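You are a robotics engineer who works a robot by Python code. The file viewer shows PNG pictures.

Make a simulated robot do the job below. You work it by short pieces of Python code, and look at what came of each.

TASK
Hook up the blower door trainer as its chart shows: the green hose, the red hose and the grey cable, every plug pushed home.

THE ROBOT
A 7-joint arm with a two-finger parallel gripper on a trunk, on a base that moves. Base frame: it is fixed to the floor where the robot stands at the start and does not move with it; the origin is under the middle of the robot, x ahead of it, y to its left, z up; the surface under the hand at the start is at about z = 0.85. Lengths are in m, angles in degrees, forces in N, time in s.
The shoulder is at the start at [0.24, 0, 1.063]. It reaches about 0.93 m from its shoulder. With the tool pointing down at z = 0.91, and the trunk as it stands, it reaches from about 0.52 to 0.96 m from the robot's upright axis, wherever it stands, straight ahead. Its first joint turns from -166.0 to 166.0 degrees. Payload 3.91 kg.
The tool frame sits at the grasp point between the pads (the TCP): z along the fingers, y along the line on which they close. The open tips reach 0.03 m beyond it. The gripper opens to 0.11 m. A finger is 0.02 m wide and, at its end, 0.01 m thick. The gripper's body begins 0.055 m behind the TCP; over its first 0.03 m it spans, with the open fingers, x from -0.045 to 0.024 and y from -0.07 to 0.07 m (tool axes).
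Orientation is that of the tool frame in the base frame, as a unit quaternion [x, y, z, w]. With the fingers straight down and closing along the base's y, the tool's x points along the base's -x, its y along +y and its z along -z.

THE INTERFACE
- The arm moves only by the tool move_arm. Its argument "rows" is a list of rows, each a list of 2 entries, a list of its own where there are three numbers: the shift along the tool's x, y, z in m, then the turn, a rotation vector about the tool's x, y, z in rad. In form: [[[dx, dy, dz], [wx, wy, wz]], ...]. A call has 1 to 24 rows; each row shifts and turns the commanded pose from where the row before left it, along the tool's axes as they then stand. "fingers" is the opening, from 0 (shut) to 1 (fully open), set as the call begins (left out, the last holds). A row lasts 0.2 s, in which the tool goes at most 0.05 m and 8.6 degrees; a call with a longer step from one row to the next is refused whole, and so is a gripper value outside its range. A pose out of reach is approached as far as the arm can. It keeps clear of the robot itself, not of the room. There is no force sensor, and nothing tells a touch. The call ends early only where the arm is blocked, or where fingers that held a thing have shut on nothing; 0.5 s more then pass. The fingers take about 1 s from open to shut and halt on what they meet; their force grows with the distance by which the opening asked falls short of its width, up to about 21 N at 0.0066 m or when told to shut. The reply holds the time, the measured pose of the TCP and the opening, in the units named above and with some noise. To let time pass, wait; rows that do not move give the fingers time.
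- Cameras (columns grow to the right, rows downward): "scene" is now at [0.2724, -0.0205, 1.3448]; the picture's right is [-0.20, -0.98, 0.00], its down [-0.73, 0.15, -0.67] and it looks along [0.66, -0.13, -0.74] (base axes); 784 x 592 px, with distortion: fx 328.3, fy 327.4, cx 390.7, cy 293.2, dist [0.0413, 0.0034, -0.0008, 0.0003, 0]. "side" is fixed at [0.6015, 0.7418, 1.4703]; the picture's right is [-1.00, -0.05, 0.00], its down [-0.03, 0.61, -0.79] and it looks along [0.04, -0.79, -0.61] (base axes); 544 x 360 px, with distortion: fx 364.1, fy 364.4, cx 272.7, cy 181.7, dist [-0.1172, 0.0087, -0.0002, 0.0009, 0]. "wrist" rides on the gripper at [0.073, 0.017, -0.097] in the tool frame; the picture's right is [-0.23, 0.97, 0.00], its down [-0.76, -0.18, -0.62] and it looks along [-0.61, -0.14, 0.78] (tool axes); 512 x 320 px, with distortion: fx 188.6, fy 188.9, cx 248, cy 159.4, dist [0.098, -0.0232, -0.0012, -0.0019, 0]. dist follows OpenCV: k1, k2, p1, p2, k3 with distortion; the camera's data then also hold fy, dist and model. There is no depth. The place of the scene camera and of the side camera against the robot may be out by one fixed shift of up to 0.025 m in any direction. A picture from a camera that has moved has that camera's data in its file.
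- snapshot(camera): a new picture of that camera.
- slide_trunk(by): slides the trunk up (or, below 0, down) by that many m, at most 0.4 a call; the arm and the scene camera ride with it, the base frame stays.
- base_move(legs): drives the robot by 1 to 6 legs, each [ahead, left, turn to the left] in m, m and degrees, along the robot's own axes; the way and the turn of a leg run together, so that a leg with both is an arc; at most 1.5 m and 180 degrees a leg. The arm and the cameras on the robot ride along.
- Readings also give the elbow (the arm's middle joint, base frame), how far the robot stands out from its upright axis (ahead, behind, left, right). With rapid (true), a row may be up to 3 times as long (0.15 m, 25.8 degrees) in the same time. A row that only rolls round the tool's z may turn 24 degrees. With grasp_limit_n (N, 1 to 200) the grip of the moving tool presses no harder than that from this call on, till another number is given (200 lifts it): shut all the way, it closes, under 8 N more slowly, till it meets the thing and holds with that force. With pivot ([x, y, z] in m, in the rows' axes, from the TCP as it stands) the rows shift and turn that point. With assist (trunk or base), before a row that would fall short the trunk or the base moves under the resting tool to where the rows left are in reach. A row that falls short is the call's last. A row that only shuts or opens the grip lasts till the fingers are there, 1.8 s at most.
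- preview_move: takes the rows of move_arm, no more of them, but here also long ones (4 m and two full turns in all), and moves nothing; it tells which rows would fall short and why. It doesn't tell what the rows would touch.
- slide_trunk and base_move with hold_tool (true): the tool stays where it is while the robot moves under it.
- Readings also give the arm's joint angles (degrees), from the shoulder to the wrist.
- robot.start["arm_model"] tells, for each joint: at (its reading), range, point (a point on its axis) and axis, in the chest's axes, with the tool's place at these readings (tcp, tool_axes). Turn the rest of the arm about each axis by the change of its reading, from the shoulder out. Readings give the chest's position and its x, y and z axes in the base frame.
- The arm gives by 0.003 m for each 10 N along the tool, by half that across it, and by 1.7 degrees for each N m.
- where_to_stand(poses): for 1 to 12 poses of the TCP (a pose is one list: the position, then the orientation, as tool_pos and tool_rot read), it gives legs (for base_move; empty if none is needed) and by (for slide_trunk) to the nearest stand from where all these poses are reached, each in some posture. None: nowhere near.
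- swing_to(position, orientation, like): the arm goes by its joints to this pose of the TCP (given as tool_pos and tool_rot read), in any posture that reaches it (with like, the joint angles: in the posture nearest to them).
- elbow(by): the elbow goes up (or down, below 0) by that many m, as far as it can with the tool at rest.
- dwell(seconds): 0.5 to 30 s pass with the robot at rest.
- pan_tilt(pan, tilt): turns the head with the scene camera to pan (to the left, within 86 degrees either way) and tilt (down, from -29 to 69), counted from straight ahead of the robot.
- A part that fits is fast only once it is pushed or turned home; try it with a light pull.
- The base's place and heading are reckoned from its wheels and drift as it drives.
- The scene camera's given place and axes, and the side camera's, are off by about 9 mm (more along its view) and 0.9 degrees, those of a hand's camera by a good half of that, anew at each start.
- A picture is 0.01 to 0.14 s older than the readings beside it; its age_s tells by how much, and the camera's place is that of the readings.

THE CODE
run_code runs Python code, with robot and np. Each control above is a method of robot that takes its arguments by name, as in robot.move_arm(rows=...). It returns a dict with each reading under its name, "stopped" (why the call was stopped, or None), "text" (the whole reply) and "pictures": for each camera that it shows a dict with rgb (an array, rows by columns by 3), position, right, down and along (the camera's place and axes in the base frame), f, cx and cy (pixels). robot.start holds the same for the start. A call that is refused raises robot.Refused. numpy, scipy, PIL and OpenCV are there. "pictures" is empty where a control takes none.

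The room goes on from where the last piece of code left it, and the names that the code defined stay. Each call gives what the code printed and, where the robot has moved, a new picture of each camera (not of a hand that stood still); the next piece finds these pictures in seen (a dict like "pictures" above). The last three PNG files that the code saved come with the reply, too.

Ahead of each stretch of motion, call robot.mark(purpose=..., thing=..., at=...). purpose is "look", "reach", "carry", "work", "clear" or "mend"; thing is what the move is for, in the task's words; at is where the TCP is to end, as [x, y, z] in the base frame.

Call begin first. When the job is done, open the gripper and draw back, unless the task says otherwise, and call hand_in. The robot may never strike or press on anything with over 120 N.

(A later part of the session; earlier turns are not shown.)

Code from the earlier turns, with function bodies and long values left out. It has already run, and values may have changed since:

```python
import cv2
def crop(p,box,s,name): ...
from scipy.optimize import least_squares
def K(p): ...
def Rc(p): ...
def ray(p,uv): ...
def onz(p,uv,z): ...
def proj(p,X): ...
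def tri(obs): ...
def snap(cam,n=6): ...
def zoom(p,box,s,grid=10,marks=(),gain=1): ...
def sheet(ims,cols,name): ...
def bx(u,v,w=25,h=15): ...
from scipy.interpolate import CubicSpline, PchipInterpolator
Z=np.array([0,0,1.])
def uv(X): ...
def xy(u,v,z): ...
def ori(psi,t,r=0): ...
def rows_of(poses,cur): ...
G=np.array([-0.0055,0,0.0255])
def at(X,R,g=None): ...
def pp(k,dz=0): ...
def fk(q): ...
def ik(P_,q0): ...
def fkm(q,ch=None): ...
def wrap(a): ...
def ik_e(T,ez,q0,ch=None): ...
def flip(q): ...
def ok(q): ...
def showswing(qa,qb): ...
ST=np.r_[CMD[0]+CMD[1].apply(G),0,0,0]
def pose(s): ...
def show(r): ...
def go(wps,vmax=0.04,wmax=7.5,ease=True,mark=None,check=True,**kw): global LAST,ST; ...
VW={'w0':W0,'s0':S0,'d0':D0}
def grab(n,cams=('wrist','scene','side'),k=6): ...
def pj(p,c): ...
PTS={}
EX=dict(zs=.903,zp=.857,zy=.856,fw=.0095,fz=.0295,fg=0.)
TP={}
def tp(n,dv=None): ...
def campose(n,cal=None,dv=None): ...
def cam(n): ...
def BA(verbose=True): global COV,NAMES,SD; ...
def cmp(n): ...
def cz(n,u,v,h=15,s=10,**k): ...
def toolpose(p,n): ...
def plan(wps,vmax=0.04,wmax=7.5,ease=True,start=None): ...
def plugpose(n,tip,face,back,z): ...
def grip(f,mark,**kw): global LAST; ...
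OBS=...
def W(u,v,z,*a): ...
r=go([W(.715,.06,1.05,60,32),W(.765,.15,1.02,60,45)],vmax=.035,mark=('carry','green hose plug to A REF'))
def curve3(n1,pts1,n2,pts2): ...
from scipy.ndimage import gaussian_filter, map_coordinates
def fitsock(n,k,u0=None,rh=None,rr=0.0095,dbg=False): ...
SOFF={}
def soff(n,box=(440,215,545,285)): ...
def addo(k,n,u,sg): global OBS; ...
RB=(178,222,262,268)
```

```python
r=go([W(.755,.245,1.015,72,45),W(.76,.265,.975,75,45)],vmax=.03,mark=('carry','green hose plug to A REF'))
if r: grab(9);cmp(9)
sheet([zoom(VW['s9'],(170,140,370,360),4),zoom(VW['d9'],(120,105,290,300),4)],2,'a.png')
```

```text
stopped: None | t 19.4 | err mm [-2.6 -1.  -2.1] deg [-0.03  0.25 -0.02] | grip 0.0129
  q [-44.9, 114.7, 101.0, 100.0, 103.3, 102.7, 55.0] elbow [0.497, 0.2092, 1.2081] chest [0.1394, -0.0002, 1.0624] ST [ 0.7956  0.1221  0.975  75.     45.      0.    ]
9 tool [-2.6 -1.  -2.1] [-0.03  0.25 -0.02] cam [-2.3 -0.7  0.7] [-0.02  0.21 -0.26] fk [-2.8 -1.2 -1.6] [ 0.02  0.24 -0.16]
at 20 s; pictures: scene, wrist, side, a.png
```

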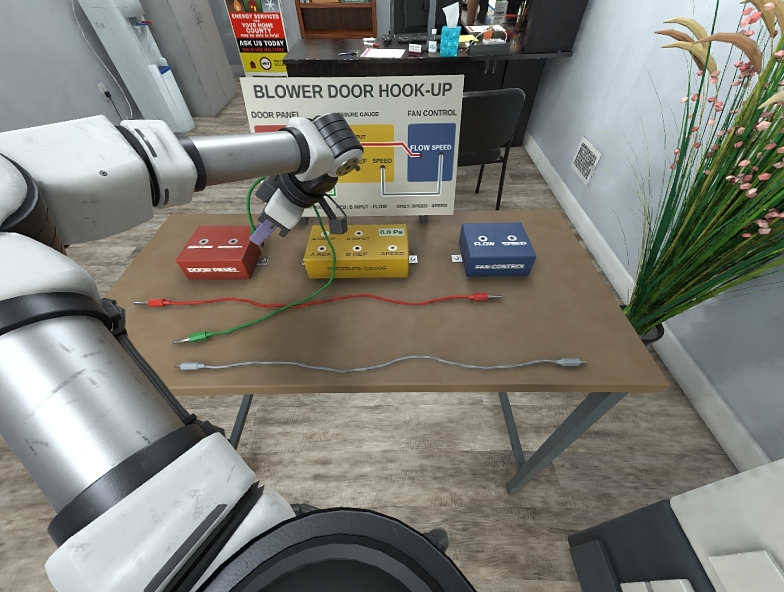

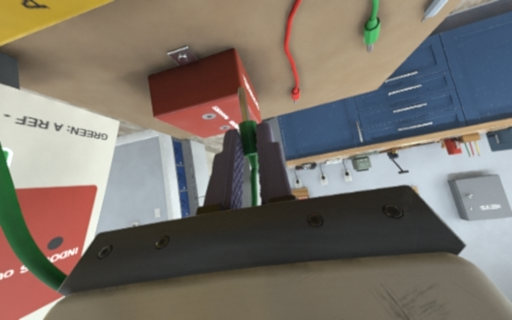

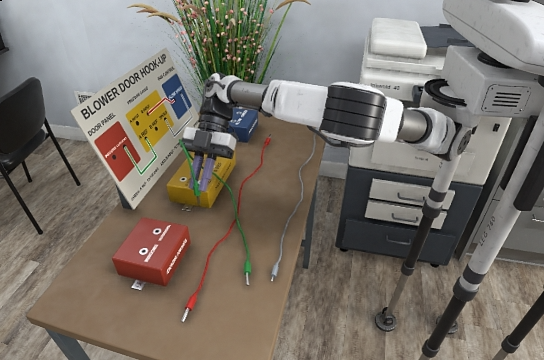

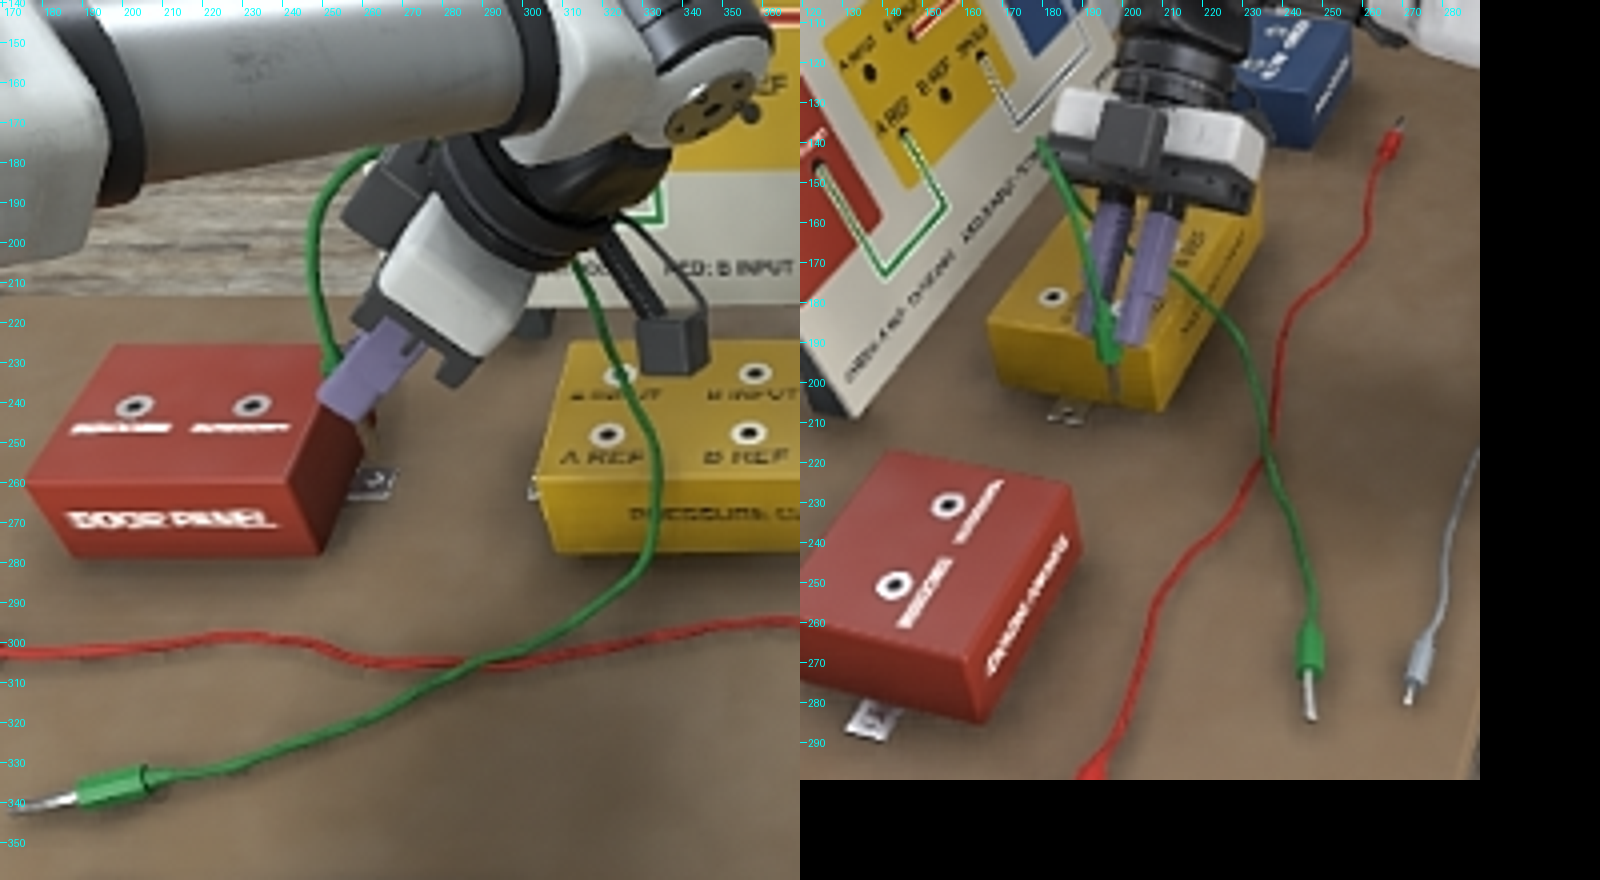

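```python
def gfor(tipw,tipt,psi,t,r=0): return np.array(tipw)-ori(psi,t,r).apply(tipt-G)
TIP=PTS['@tip1'].copy()
X=gfor(PTS['AREF']+0.010*Z,TIP,60,45)+[.001,0,.001]
r=go([W(.79,.19,.98,64,45),[*X,60,45]],vmax=.025,mark=('carry','green hose plug to A REF'))
if r: grab(10);cmp(10)
def views(n,k,name='a.png'):
    X=PTS[k];ims=[]
    u=proj(cam('w%d'%n),X);ims.append(zoom(VW['w%d'%n],(205,60,275,130),10))
    for c in 'sd':
        u=proj(cam(c+str(n)),X+.015*Z);ims.append(cz(c+str(n),u[0],u[1],17.5,20))
    u=proj(cam('d%d'%n),X);ims.append(cz('d%d'%n,u[0],u[1]-10,87,4))
    sheet(ims,2,name)
views(10,'AREF')
```

```text
stopped: None | t 21.1 | err mm [-1.6  0.4 -1.9] deg [ 0.14 -0.12  0.  ] | grip 0.0129
  q [-34.8, 114.0, 101.5, 101.4, 105.9, 100.1, 56.9] elbow [0.5306, 0.1617, 1.2039] chest [0.1395, -0.0002, 1.0624] ST [ 0.8149  0.0139  0.9654 60.     45.      0.    ]
10 tool [-1.6  0.4 -1.9] [ 0.14 -0.12  0.  ] cam [-1.  -0.2 -0.9] [0.06 0.08 0.1 ] fk [-2.4  0.1 -1.9] [ 0.21 -0.06  0.18]
at 21 s; pictures: scene, wrist, side, a.png
```

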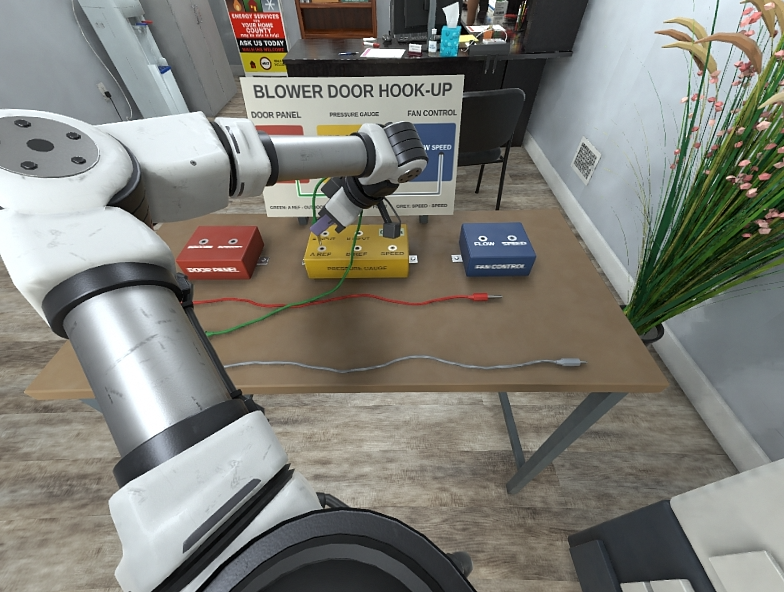

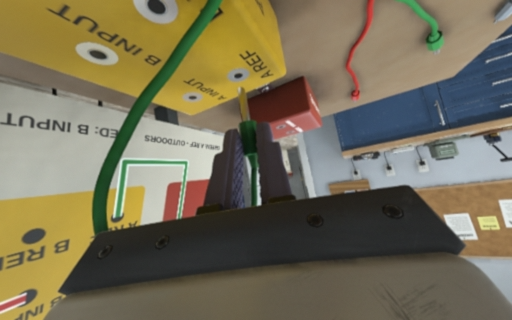

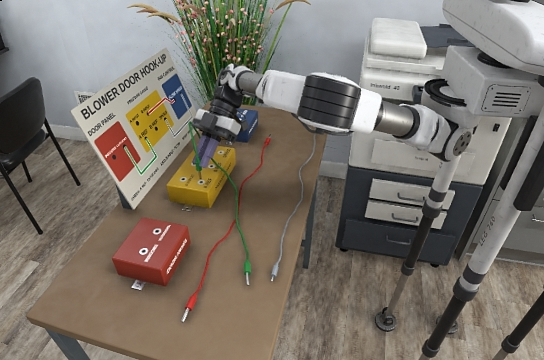

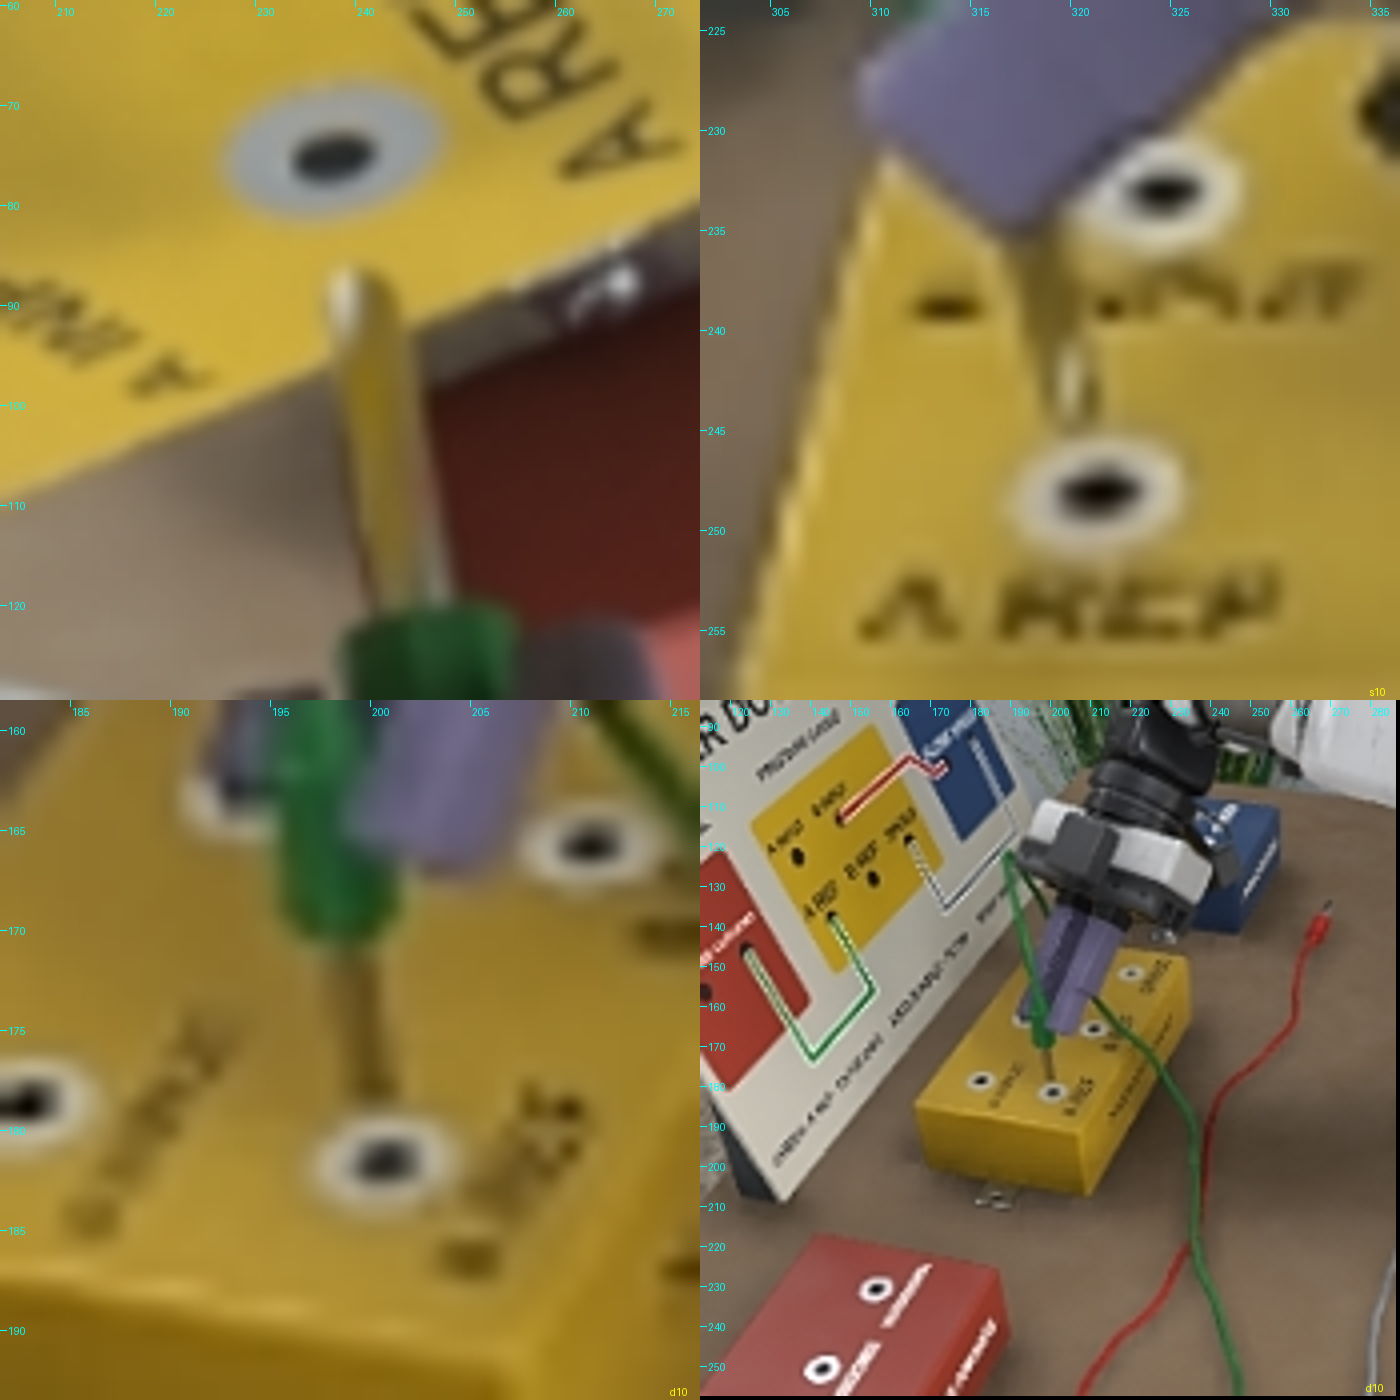

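```python
for n in range(4,11): VW['w%d'%n]['loaded']=True   # don't trust the commanded pose, the body sways
TP.clear()
soff('s10')
for k,n in [('AREF','w10'),('BIN','w10'),('AIN','w10'),('BREF','w10'),('OUT','w9'),('IND','w9')]: addo(k,n,fitsock(n,k,dbg=True),.2)
for n,u in [('w10',(240,86.2)),('s10',(320.3,244.8)),('d10',(200.1,178.7))]: addo('@tip1',n,u,.3)
BA(False)
def rel(n,tipk,k):
    t,R=tp('w%d'%n);tip=PTS[tipk] if isinstance(tipk,str) else tipk;d=t+R@tip-PTS[k];print('tip-socket mm',(d*1000).round(2),'tip',tip);return d
d=rel(10,'@tip1','AREF')
t,R=tp('w10');print(R@(PTS['@tip1']-PTS['@face1']))
t,R=tp('w5');print(R.T@(PTS['gR_tip2']-t),R.T@(PTS['gR_face2']-t))
for c in 'wsd': print(c,proj(cam(c+'10'),[PTS['AREF'],PTS['AREF']+d,PTS['AREF']+d[2]*Z,PTS['AREF']+(d[2]+.029)*Z]).round(2).tolist())
```

```text
s10 off [-0.0417  0.076 ] 0.992
w10 AREF [237.9   75.24] d mm [-0.61  0.31  3.33  9.16  0.83] rms 5.5
w10 BIN [97.88 54.26] d mm [-0.75 -0.05  3.92  9.23  0.95] rms 4.8
w10 AIN [192.25  97.1 ] d mm [-0.5   0.03  3.44  9.08  0.79] rms 4.6
w10 BREF [156.21   6.36] d mm [-0.67  0.13  3.78  9.05  0.96] rms 7.7
w9 OUT [208.76 116.09] d mm [-1.28 -0.47  3.36  9.58  0.76] rms 4.3
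w9 IND [224.61 127.25] d mm [-1.2  -0.62  3.75  9.42  0.76] rms 4.1
rms 0.46 big [('@tip1', 's10', array([-0. , -0.7]))]
{'zs': (np.float64(0.9058), np.float64(0.5)), 'zp': (np.float64(0.8579), np.float64(0.8)), 'zy': (np.float64(0.8563), np.float64(0.7)), 'fw': (np.float64(0.0096), np.float64(0.2)), 'fz': (np.float64(0.0292), np.float64(0.4)), 'fg': (np.float64(0.0006), np.float64(0.2))}
tip-socket mm [0.07 0.41 9.23] tip [ 0.0287 -0.0003  0.0604]
[ 0.0015  0.0017 -0.0301]
[0.0291 0.0001 0.0588] [ 0.0086 -0.      0.0384]
w [[237.84, 75.2], [240.03, 86.29], [239.75, 86.11], [245.82, 120.65]]
s [[321.31, 247.6], [320.31, 244.04], [320.52, 244.03], [317.93, 232.32]]
d [[200.71, 181.6], [200.23, 178.81], [200.29, 178.71], [198.95, 169.4]]
at 21 s; pictures: none, as the robot has not moved
```

```python
_grab=grab
def grab(n,**k):
    _grab(n,**k);VW['w%d'%n]['loaded']=True;cmp(n)
def dgo(*ds,**k): return go([ST+np.r_[np.array(d[:3])/1000,d[3:],np.zeros(6-len(d))] for d in ds],**k)
r=dgo([-.2,-.5,-5],[-.2,-.5,-17],vmax=.005,mark=('work','green hose plug into A REF'))
if r: grab(11);rel(11,'@tip1','AREF');views(11,'AREF')
```

```text
stopped: None | t 22.6 | err mm [-0.3  0.7 -1.3] deg [0.04 0.07 0.05] | grip 0.0129
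  q [-34.3, 112.7, 102.9, 101.6, 106.9, 99.4, 55.7] elbow [0.5393, 0.1613, 1.1973] chest [0.1393, -0.0001, 1.0624] ST [ 0.8147  0.0134  0.9484 60.     45.      0.    ]
11 tool [-0.3  0.7 -1.3] [0.04 0.07 0.05] cam [-0.9 -2.2 -1.2] [0.08 0.13 0.16] fk [-2.1  0.  -2. ] [0.07 0.07 0.23]
tip-socket mm [ 0.14 -0.75 -7.78] tip [ 0.0287 -0.0003  0.0604]
at 23 s; pictures: scene, wrist, side, a.png
```

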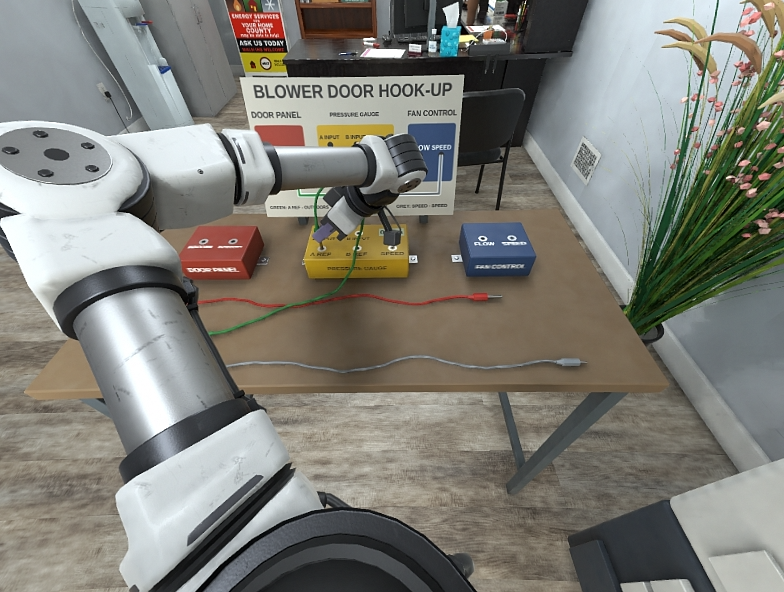

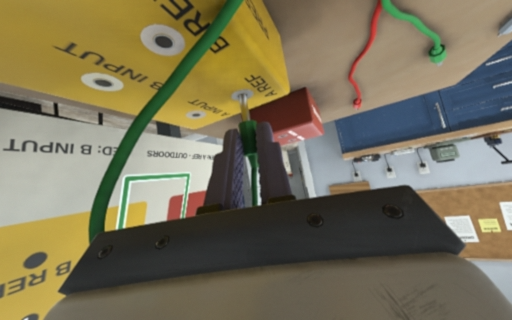

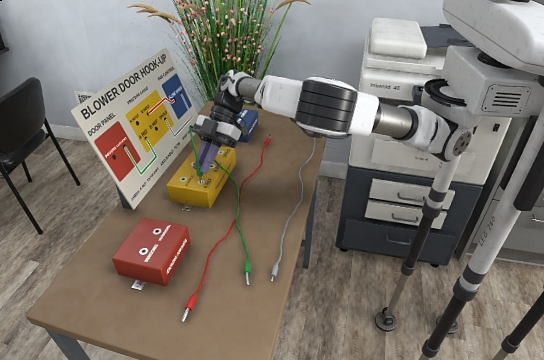

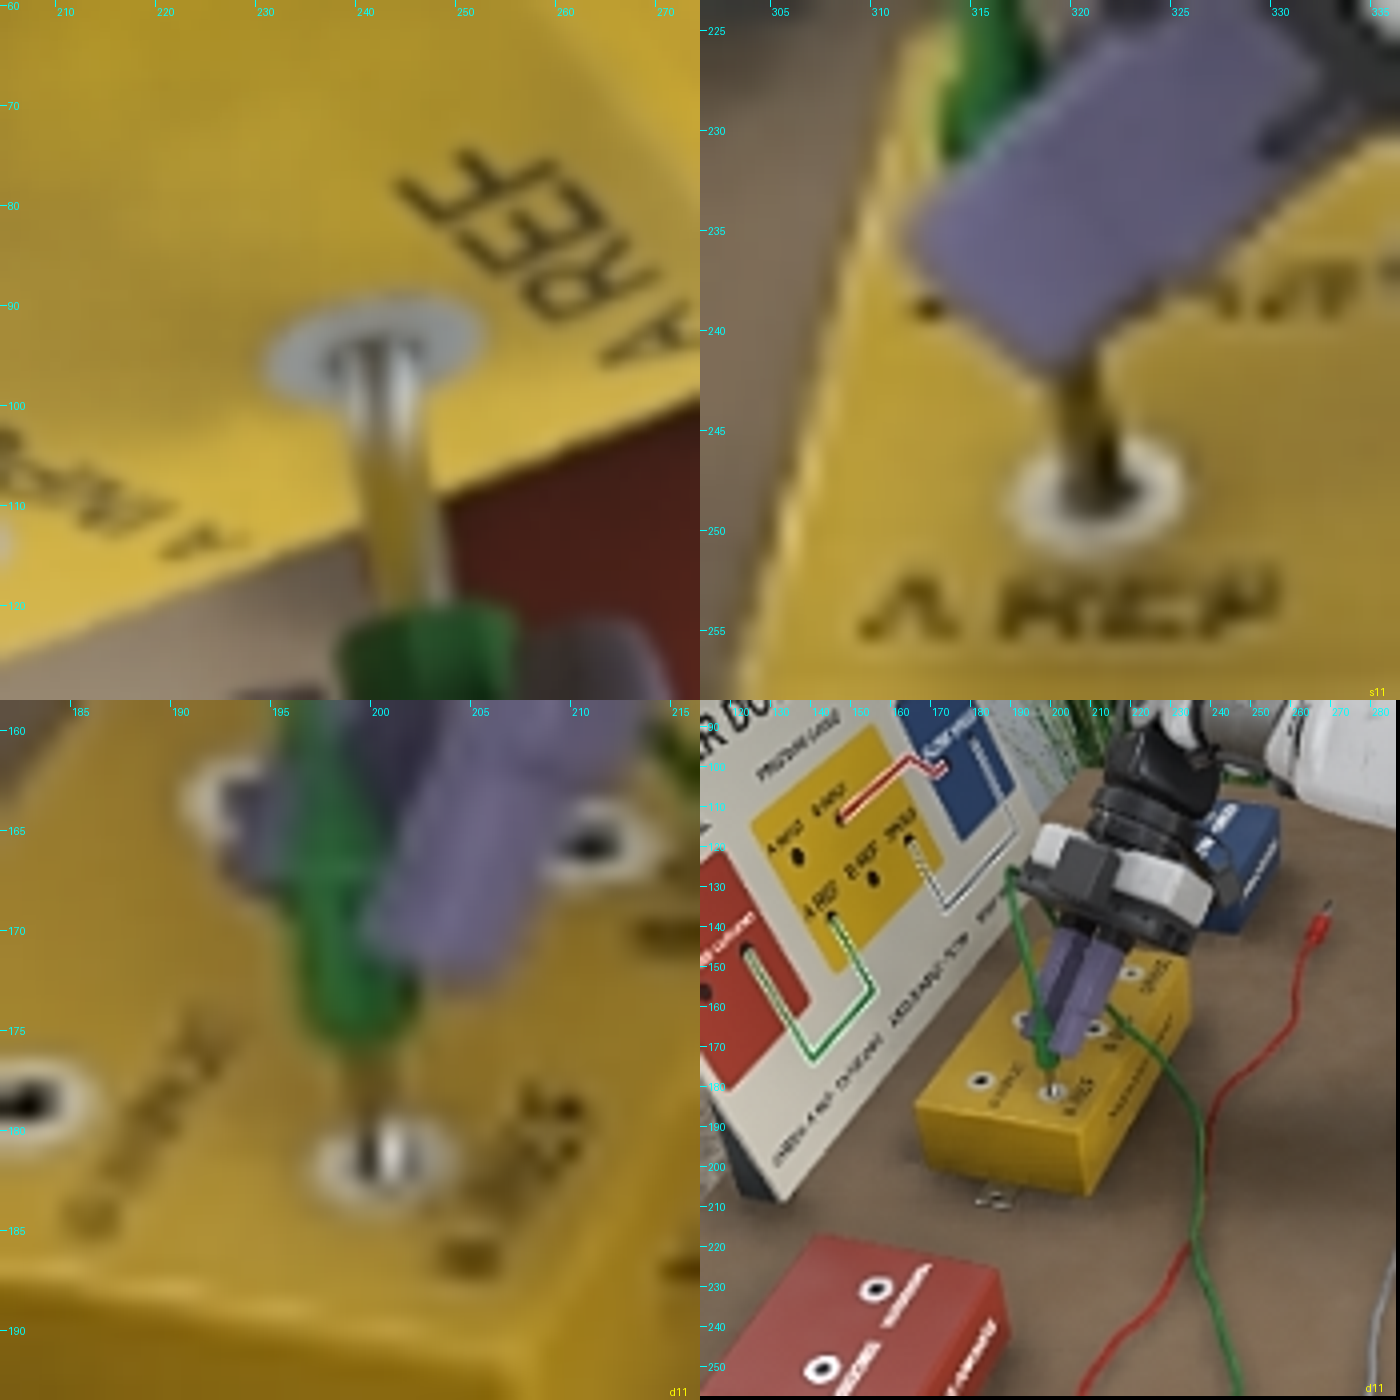

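```python
r=dgo([0,0,-24],vmax=.005,mark=('work','green hose plug into A REF'))
if r: grab(12);rel(12,'@tip1','AREF');views(12,'AREF');zoom(VW['w12'],(205,90,285,175),12).save('b.png')
```

```text
stopped: None | t 24.1 | err mm [-2.2 -1.5  2.2] deg [ 0.61 -0.37  0.3 ] | grip 0.0129
  q [-33.4, 111.2, 105.0, 101.8, 108.7, 98.9, 53.9] elbow [0.5425, 0.1577, 1.1852] chest [0.1395, 0.0007, 1.0634] ST [ 0.8147  0.0134  0.9244 60.     45.      0.    ]
12 tool [-2.2 -1.5  2.2] [ 0.61 -0.37  0.3 ] cam [-0.5 -1.1  1.9] [ 0.57 -0.21  0.25] fk [-1.4  0.5  2.5] [ 0.67 -0.27  0.37]
tip-socket mm [  0.16  -0.18 -27.34] tip [ 0.0287 -0.0003  0.0604]
at 24 s; pictures: scene, wrist, side, a.png, b.png
```

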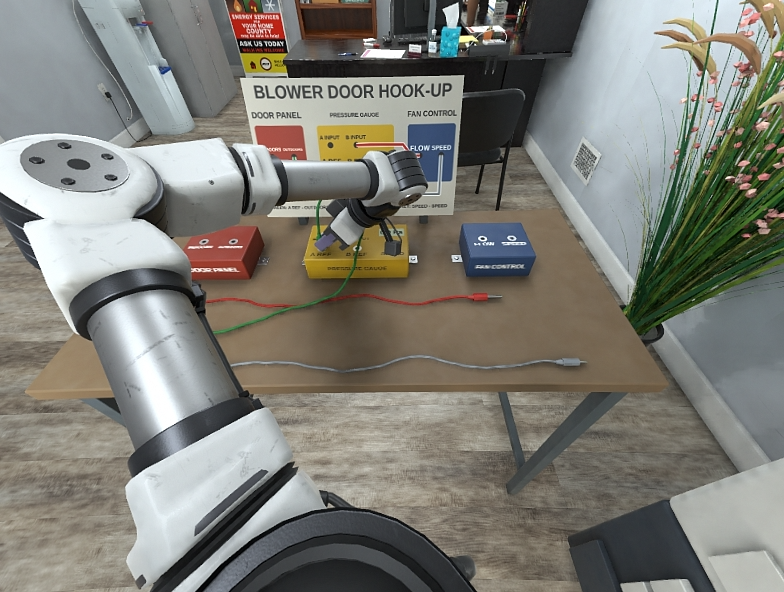

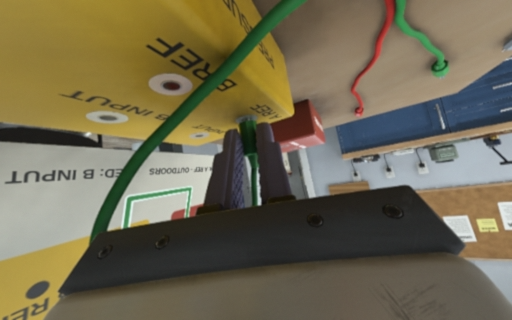

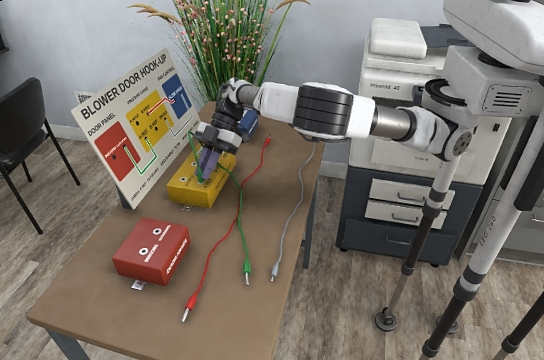

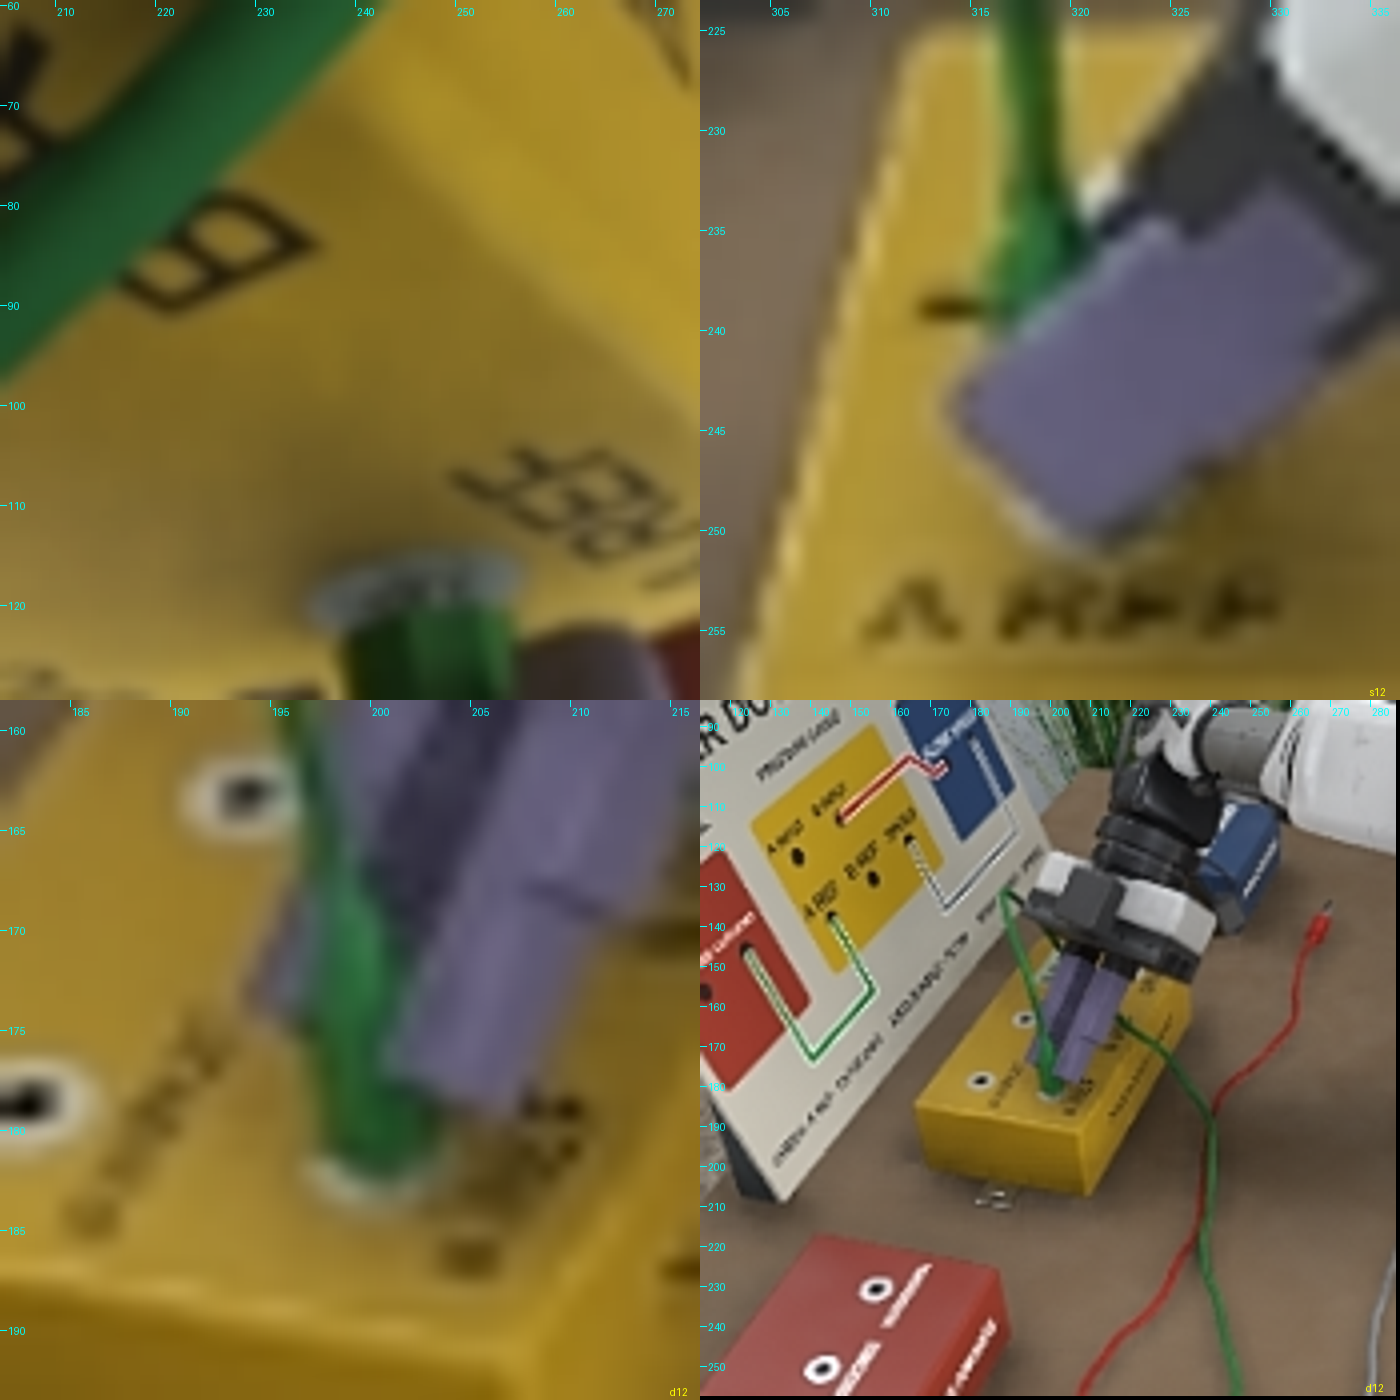

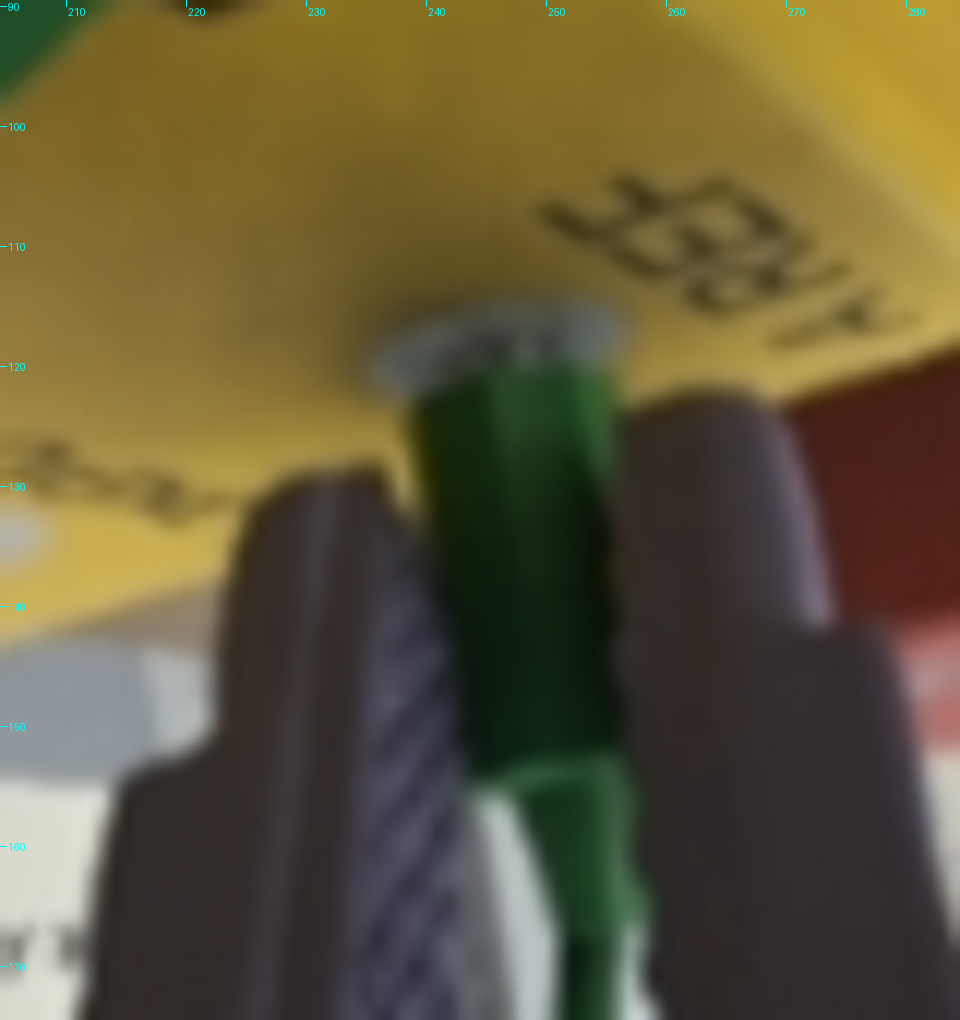

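```python
r=dgo([0,0,-4],vmax=.002,mark=('work','green hose plug into A REF'))
if r: grab(13);rel(13,'@tip1','AREF');sheet([zoom(VW['w%d'%i],(220,100,275,175),12) for i in (12,13)],2,'b.png')
```

```text
stopped: None | t 24.8 | err mm [-1.7 -0.2  3.7] deg [ 0.4  -0.44  0.17] | grip 0.0129
  q [-33.5, 111.0, 105.2, 102.1, 109.0, 98.5, 53.6] elbow [0.5444, 0.1588, 1.1832] chest [0.1397, 0.0005, 1.0634] ST [ 0.8147  0.0134  0.9204 60.     45.      0.    ]
13 tool [-1.7 -0.2  3.7] [ 0.4  -0.44  0.17] cam [-1.4 -0.8  3.5] [ 0.44 -0.33  0.11] fk [-1.5  0.2  3.2] [ 0.46 -0.39  0.16]
tip-socket mm [  0.26  -0.08 -30.19] tip [ 0.0287 -0.0003  0.0604]
at 25 s; pictures: scene, wrist, side, b.png
```

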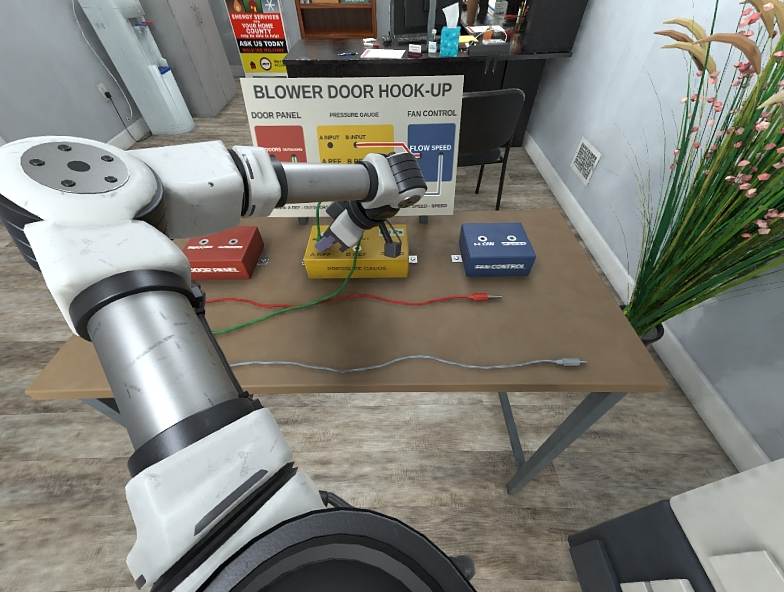

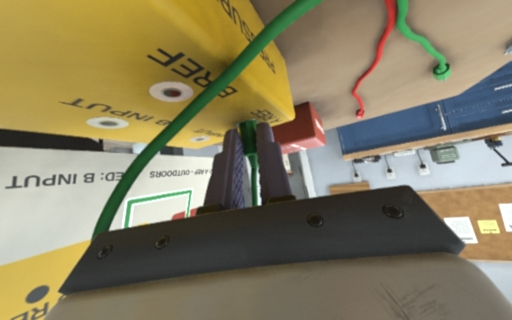

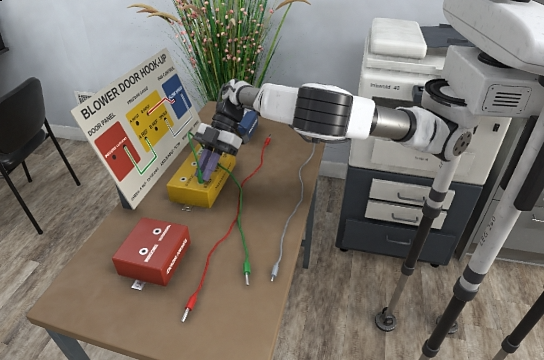

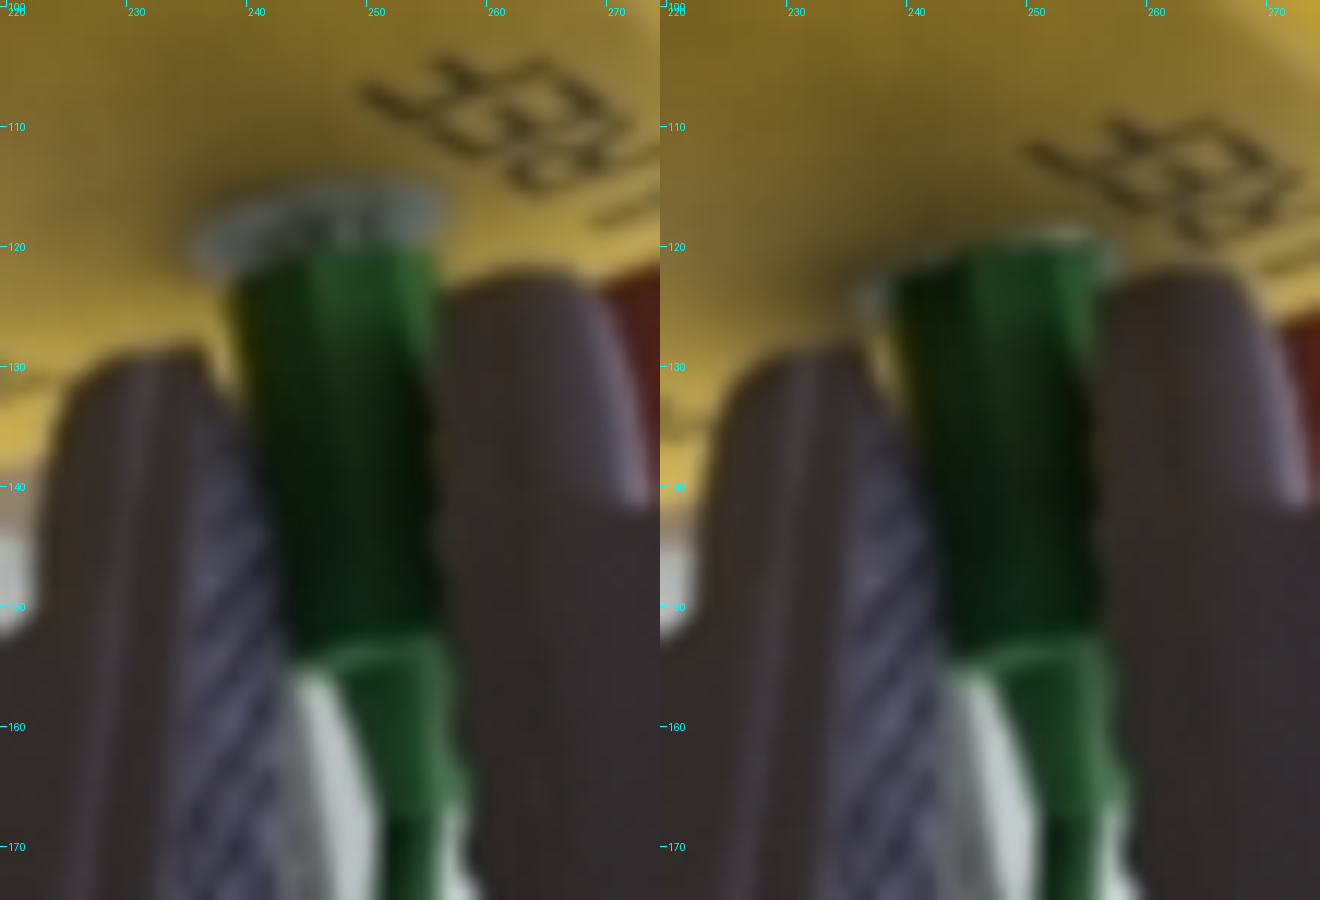

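```python
r=dgo([0,0,6.4],vmax=.003,mark=('work','light pull on green plug in A REF'))
if r: grab(14);rel(14,'@tip1','AREF');sheet([zoom(VW['w%d'%i],(220,100,275,175),12) for i in (13,14)],2,'b.png')
```

```text
stopped: None | t 25.9 | err mm [-1.2  0.1 -2.5] deg [0.09 0.1  0.17] | grip 0.0129
  q [-33.7, 111.1, 104.9, 101.9, 108.4, 98.4, 54.1] elbow [0.5417, 0.161, 1.1839] chest [0.1401, 0.0013, 1.0631] ST [ 0.8147  0.0134  0.9268 60.     45.      0.    ]
14 tool [-1.2  0.1 -2.5] [0.09 0.1  0.17] cam [-0.4 -0.4 -1.6] [-0.02  0.2   0.08] fk [-1.2  1.5 -2.1] [0.09 0.08 0.21]
tip-socket mm [  0.24   0.15 -29.97] tip [ 0.0287 -0.0003  0.0604]
at 26 s; pictures: scene, wrist, side, b.png
```

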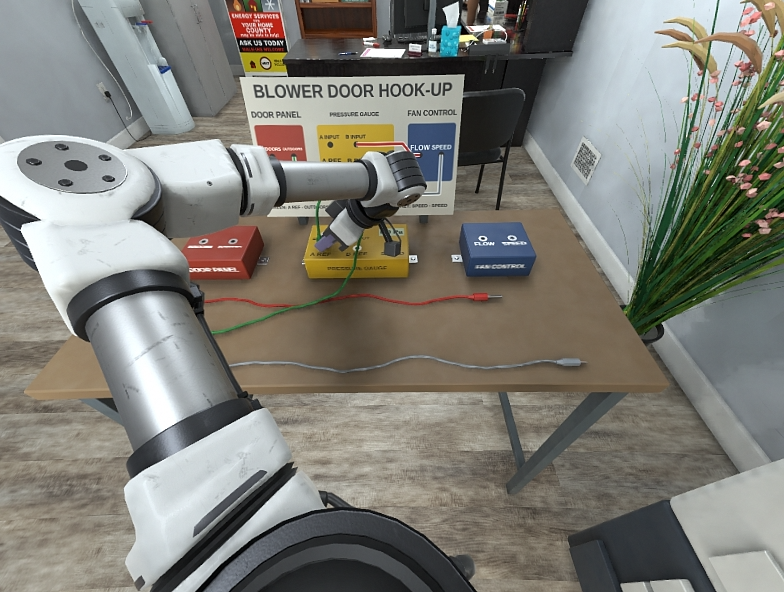

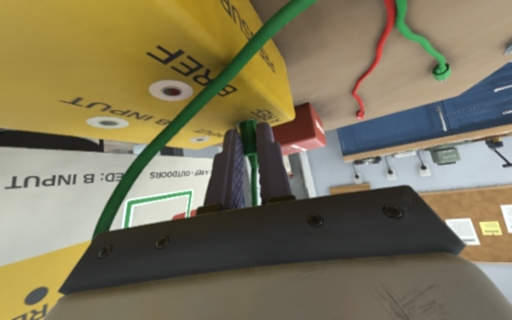

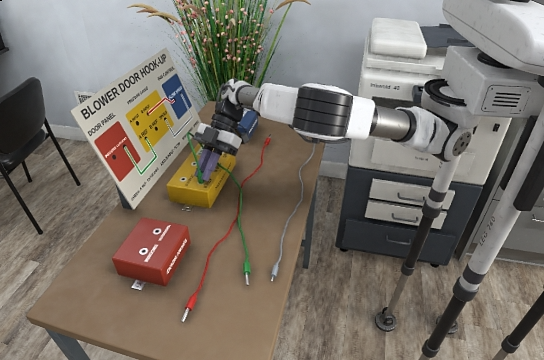

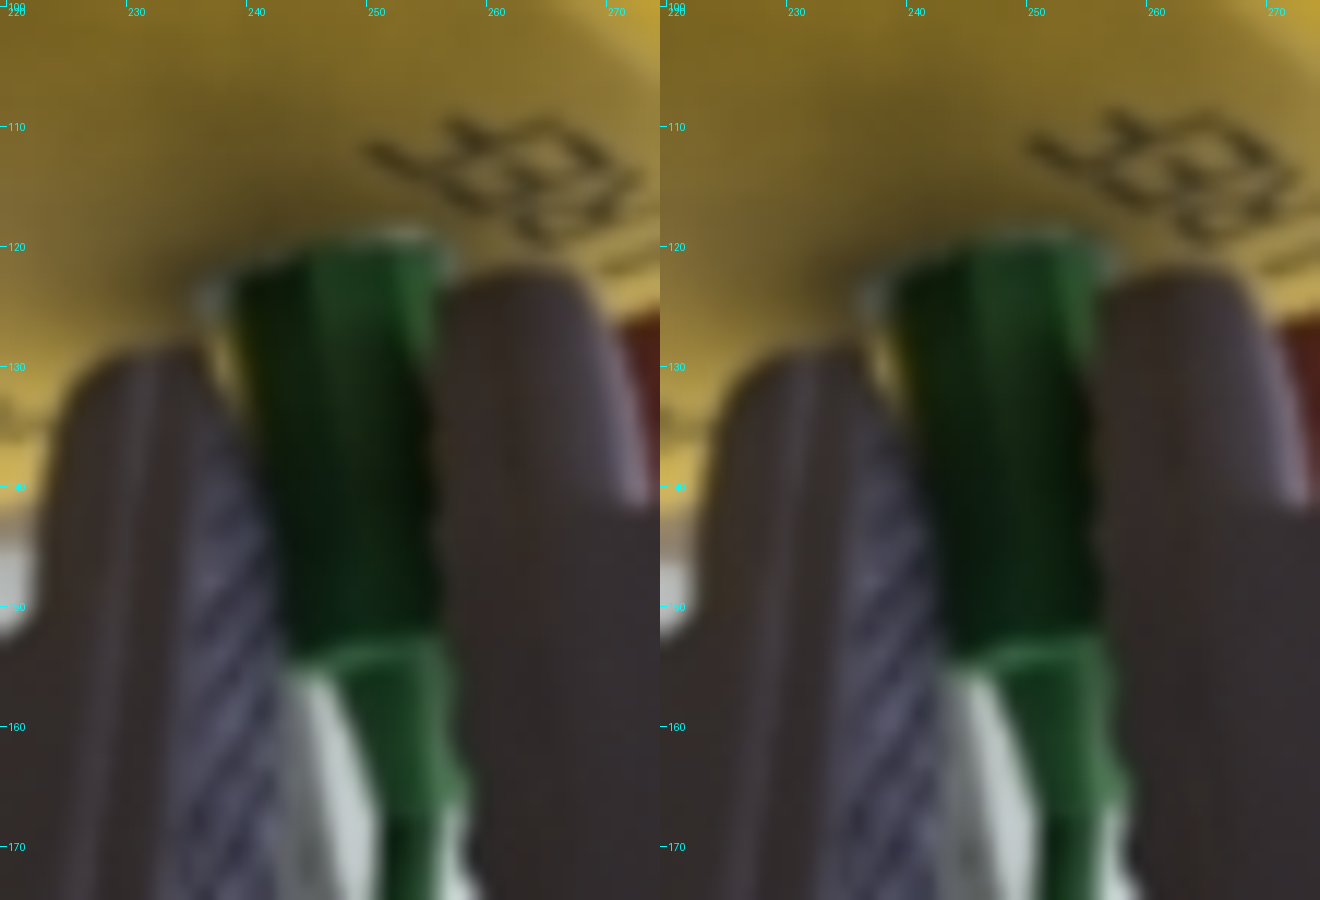

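```python
grip(0.27,('clear','green hose plug in A REF'))
def back(d,s=None):
    s=ST if s is None else s
    return s[:3]-ori(*s[3:]).apply([0,0,d])
r=go([[*back(.04)],W(.74,.15,1.00,55,45),W(.69,.16,1.05,35,45)],vmax=.025,mark=('clear','green hose plug in A REF'))
if r: grab(15)
sheet([zoom(VW['s15'],(150,140,400,380),4),zoom(VW['d15'],(120,105,290,300),4)],2,'a.png')
```

```text
stopped: None | t 26.8 | err mm [-0.6 -1.6 -0.9] deg [-0.15 -0.09  0.33] | grip 0.0299
  q [-33.7, 111.1, 104.7, 101.9, 108.4, 98.4, 53.9] elbow [0.5417, 0.161, 1.1839] chest [0.14, 0.0013, 1.0633] ST [ 0.8147  0.0134  0.9268 60.     45.      0.    ]
stopped: None | t 29.0 | err mm [-1.6  1.1 -0. ] deg [ 0.13  0.19 -0.16] | grip 0.0299
  q [-60.8, 113.1, 73.7, 130.3, 105.4, 99.6, 75.7] elbow [0.4281, 0.2701, 1.211] chest [0.1401, 0.0012, 1.063] ST [ 0.7076  0.0316  1.05   35.     45.      0.    ]
15 tool [-1.6  1.1 -0. ] [ 0.13  0.19 -0.16] cam [-1.7 -0.8  0.6] [ 0.15  0.1  -0.2 ] fk [-1.   1.2  0.1] [ 0.11  0.13 -0.15]
at 29 s; pictures: scene, wrist, side, a.png
```

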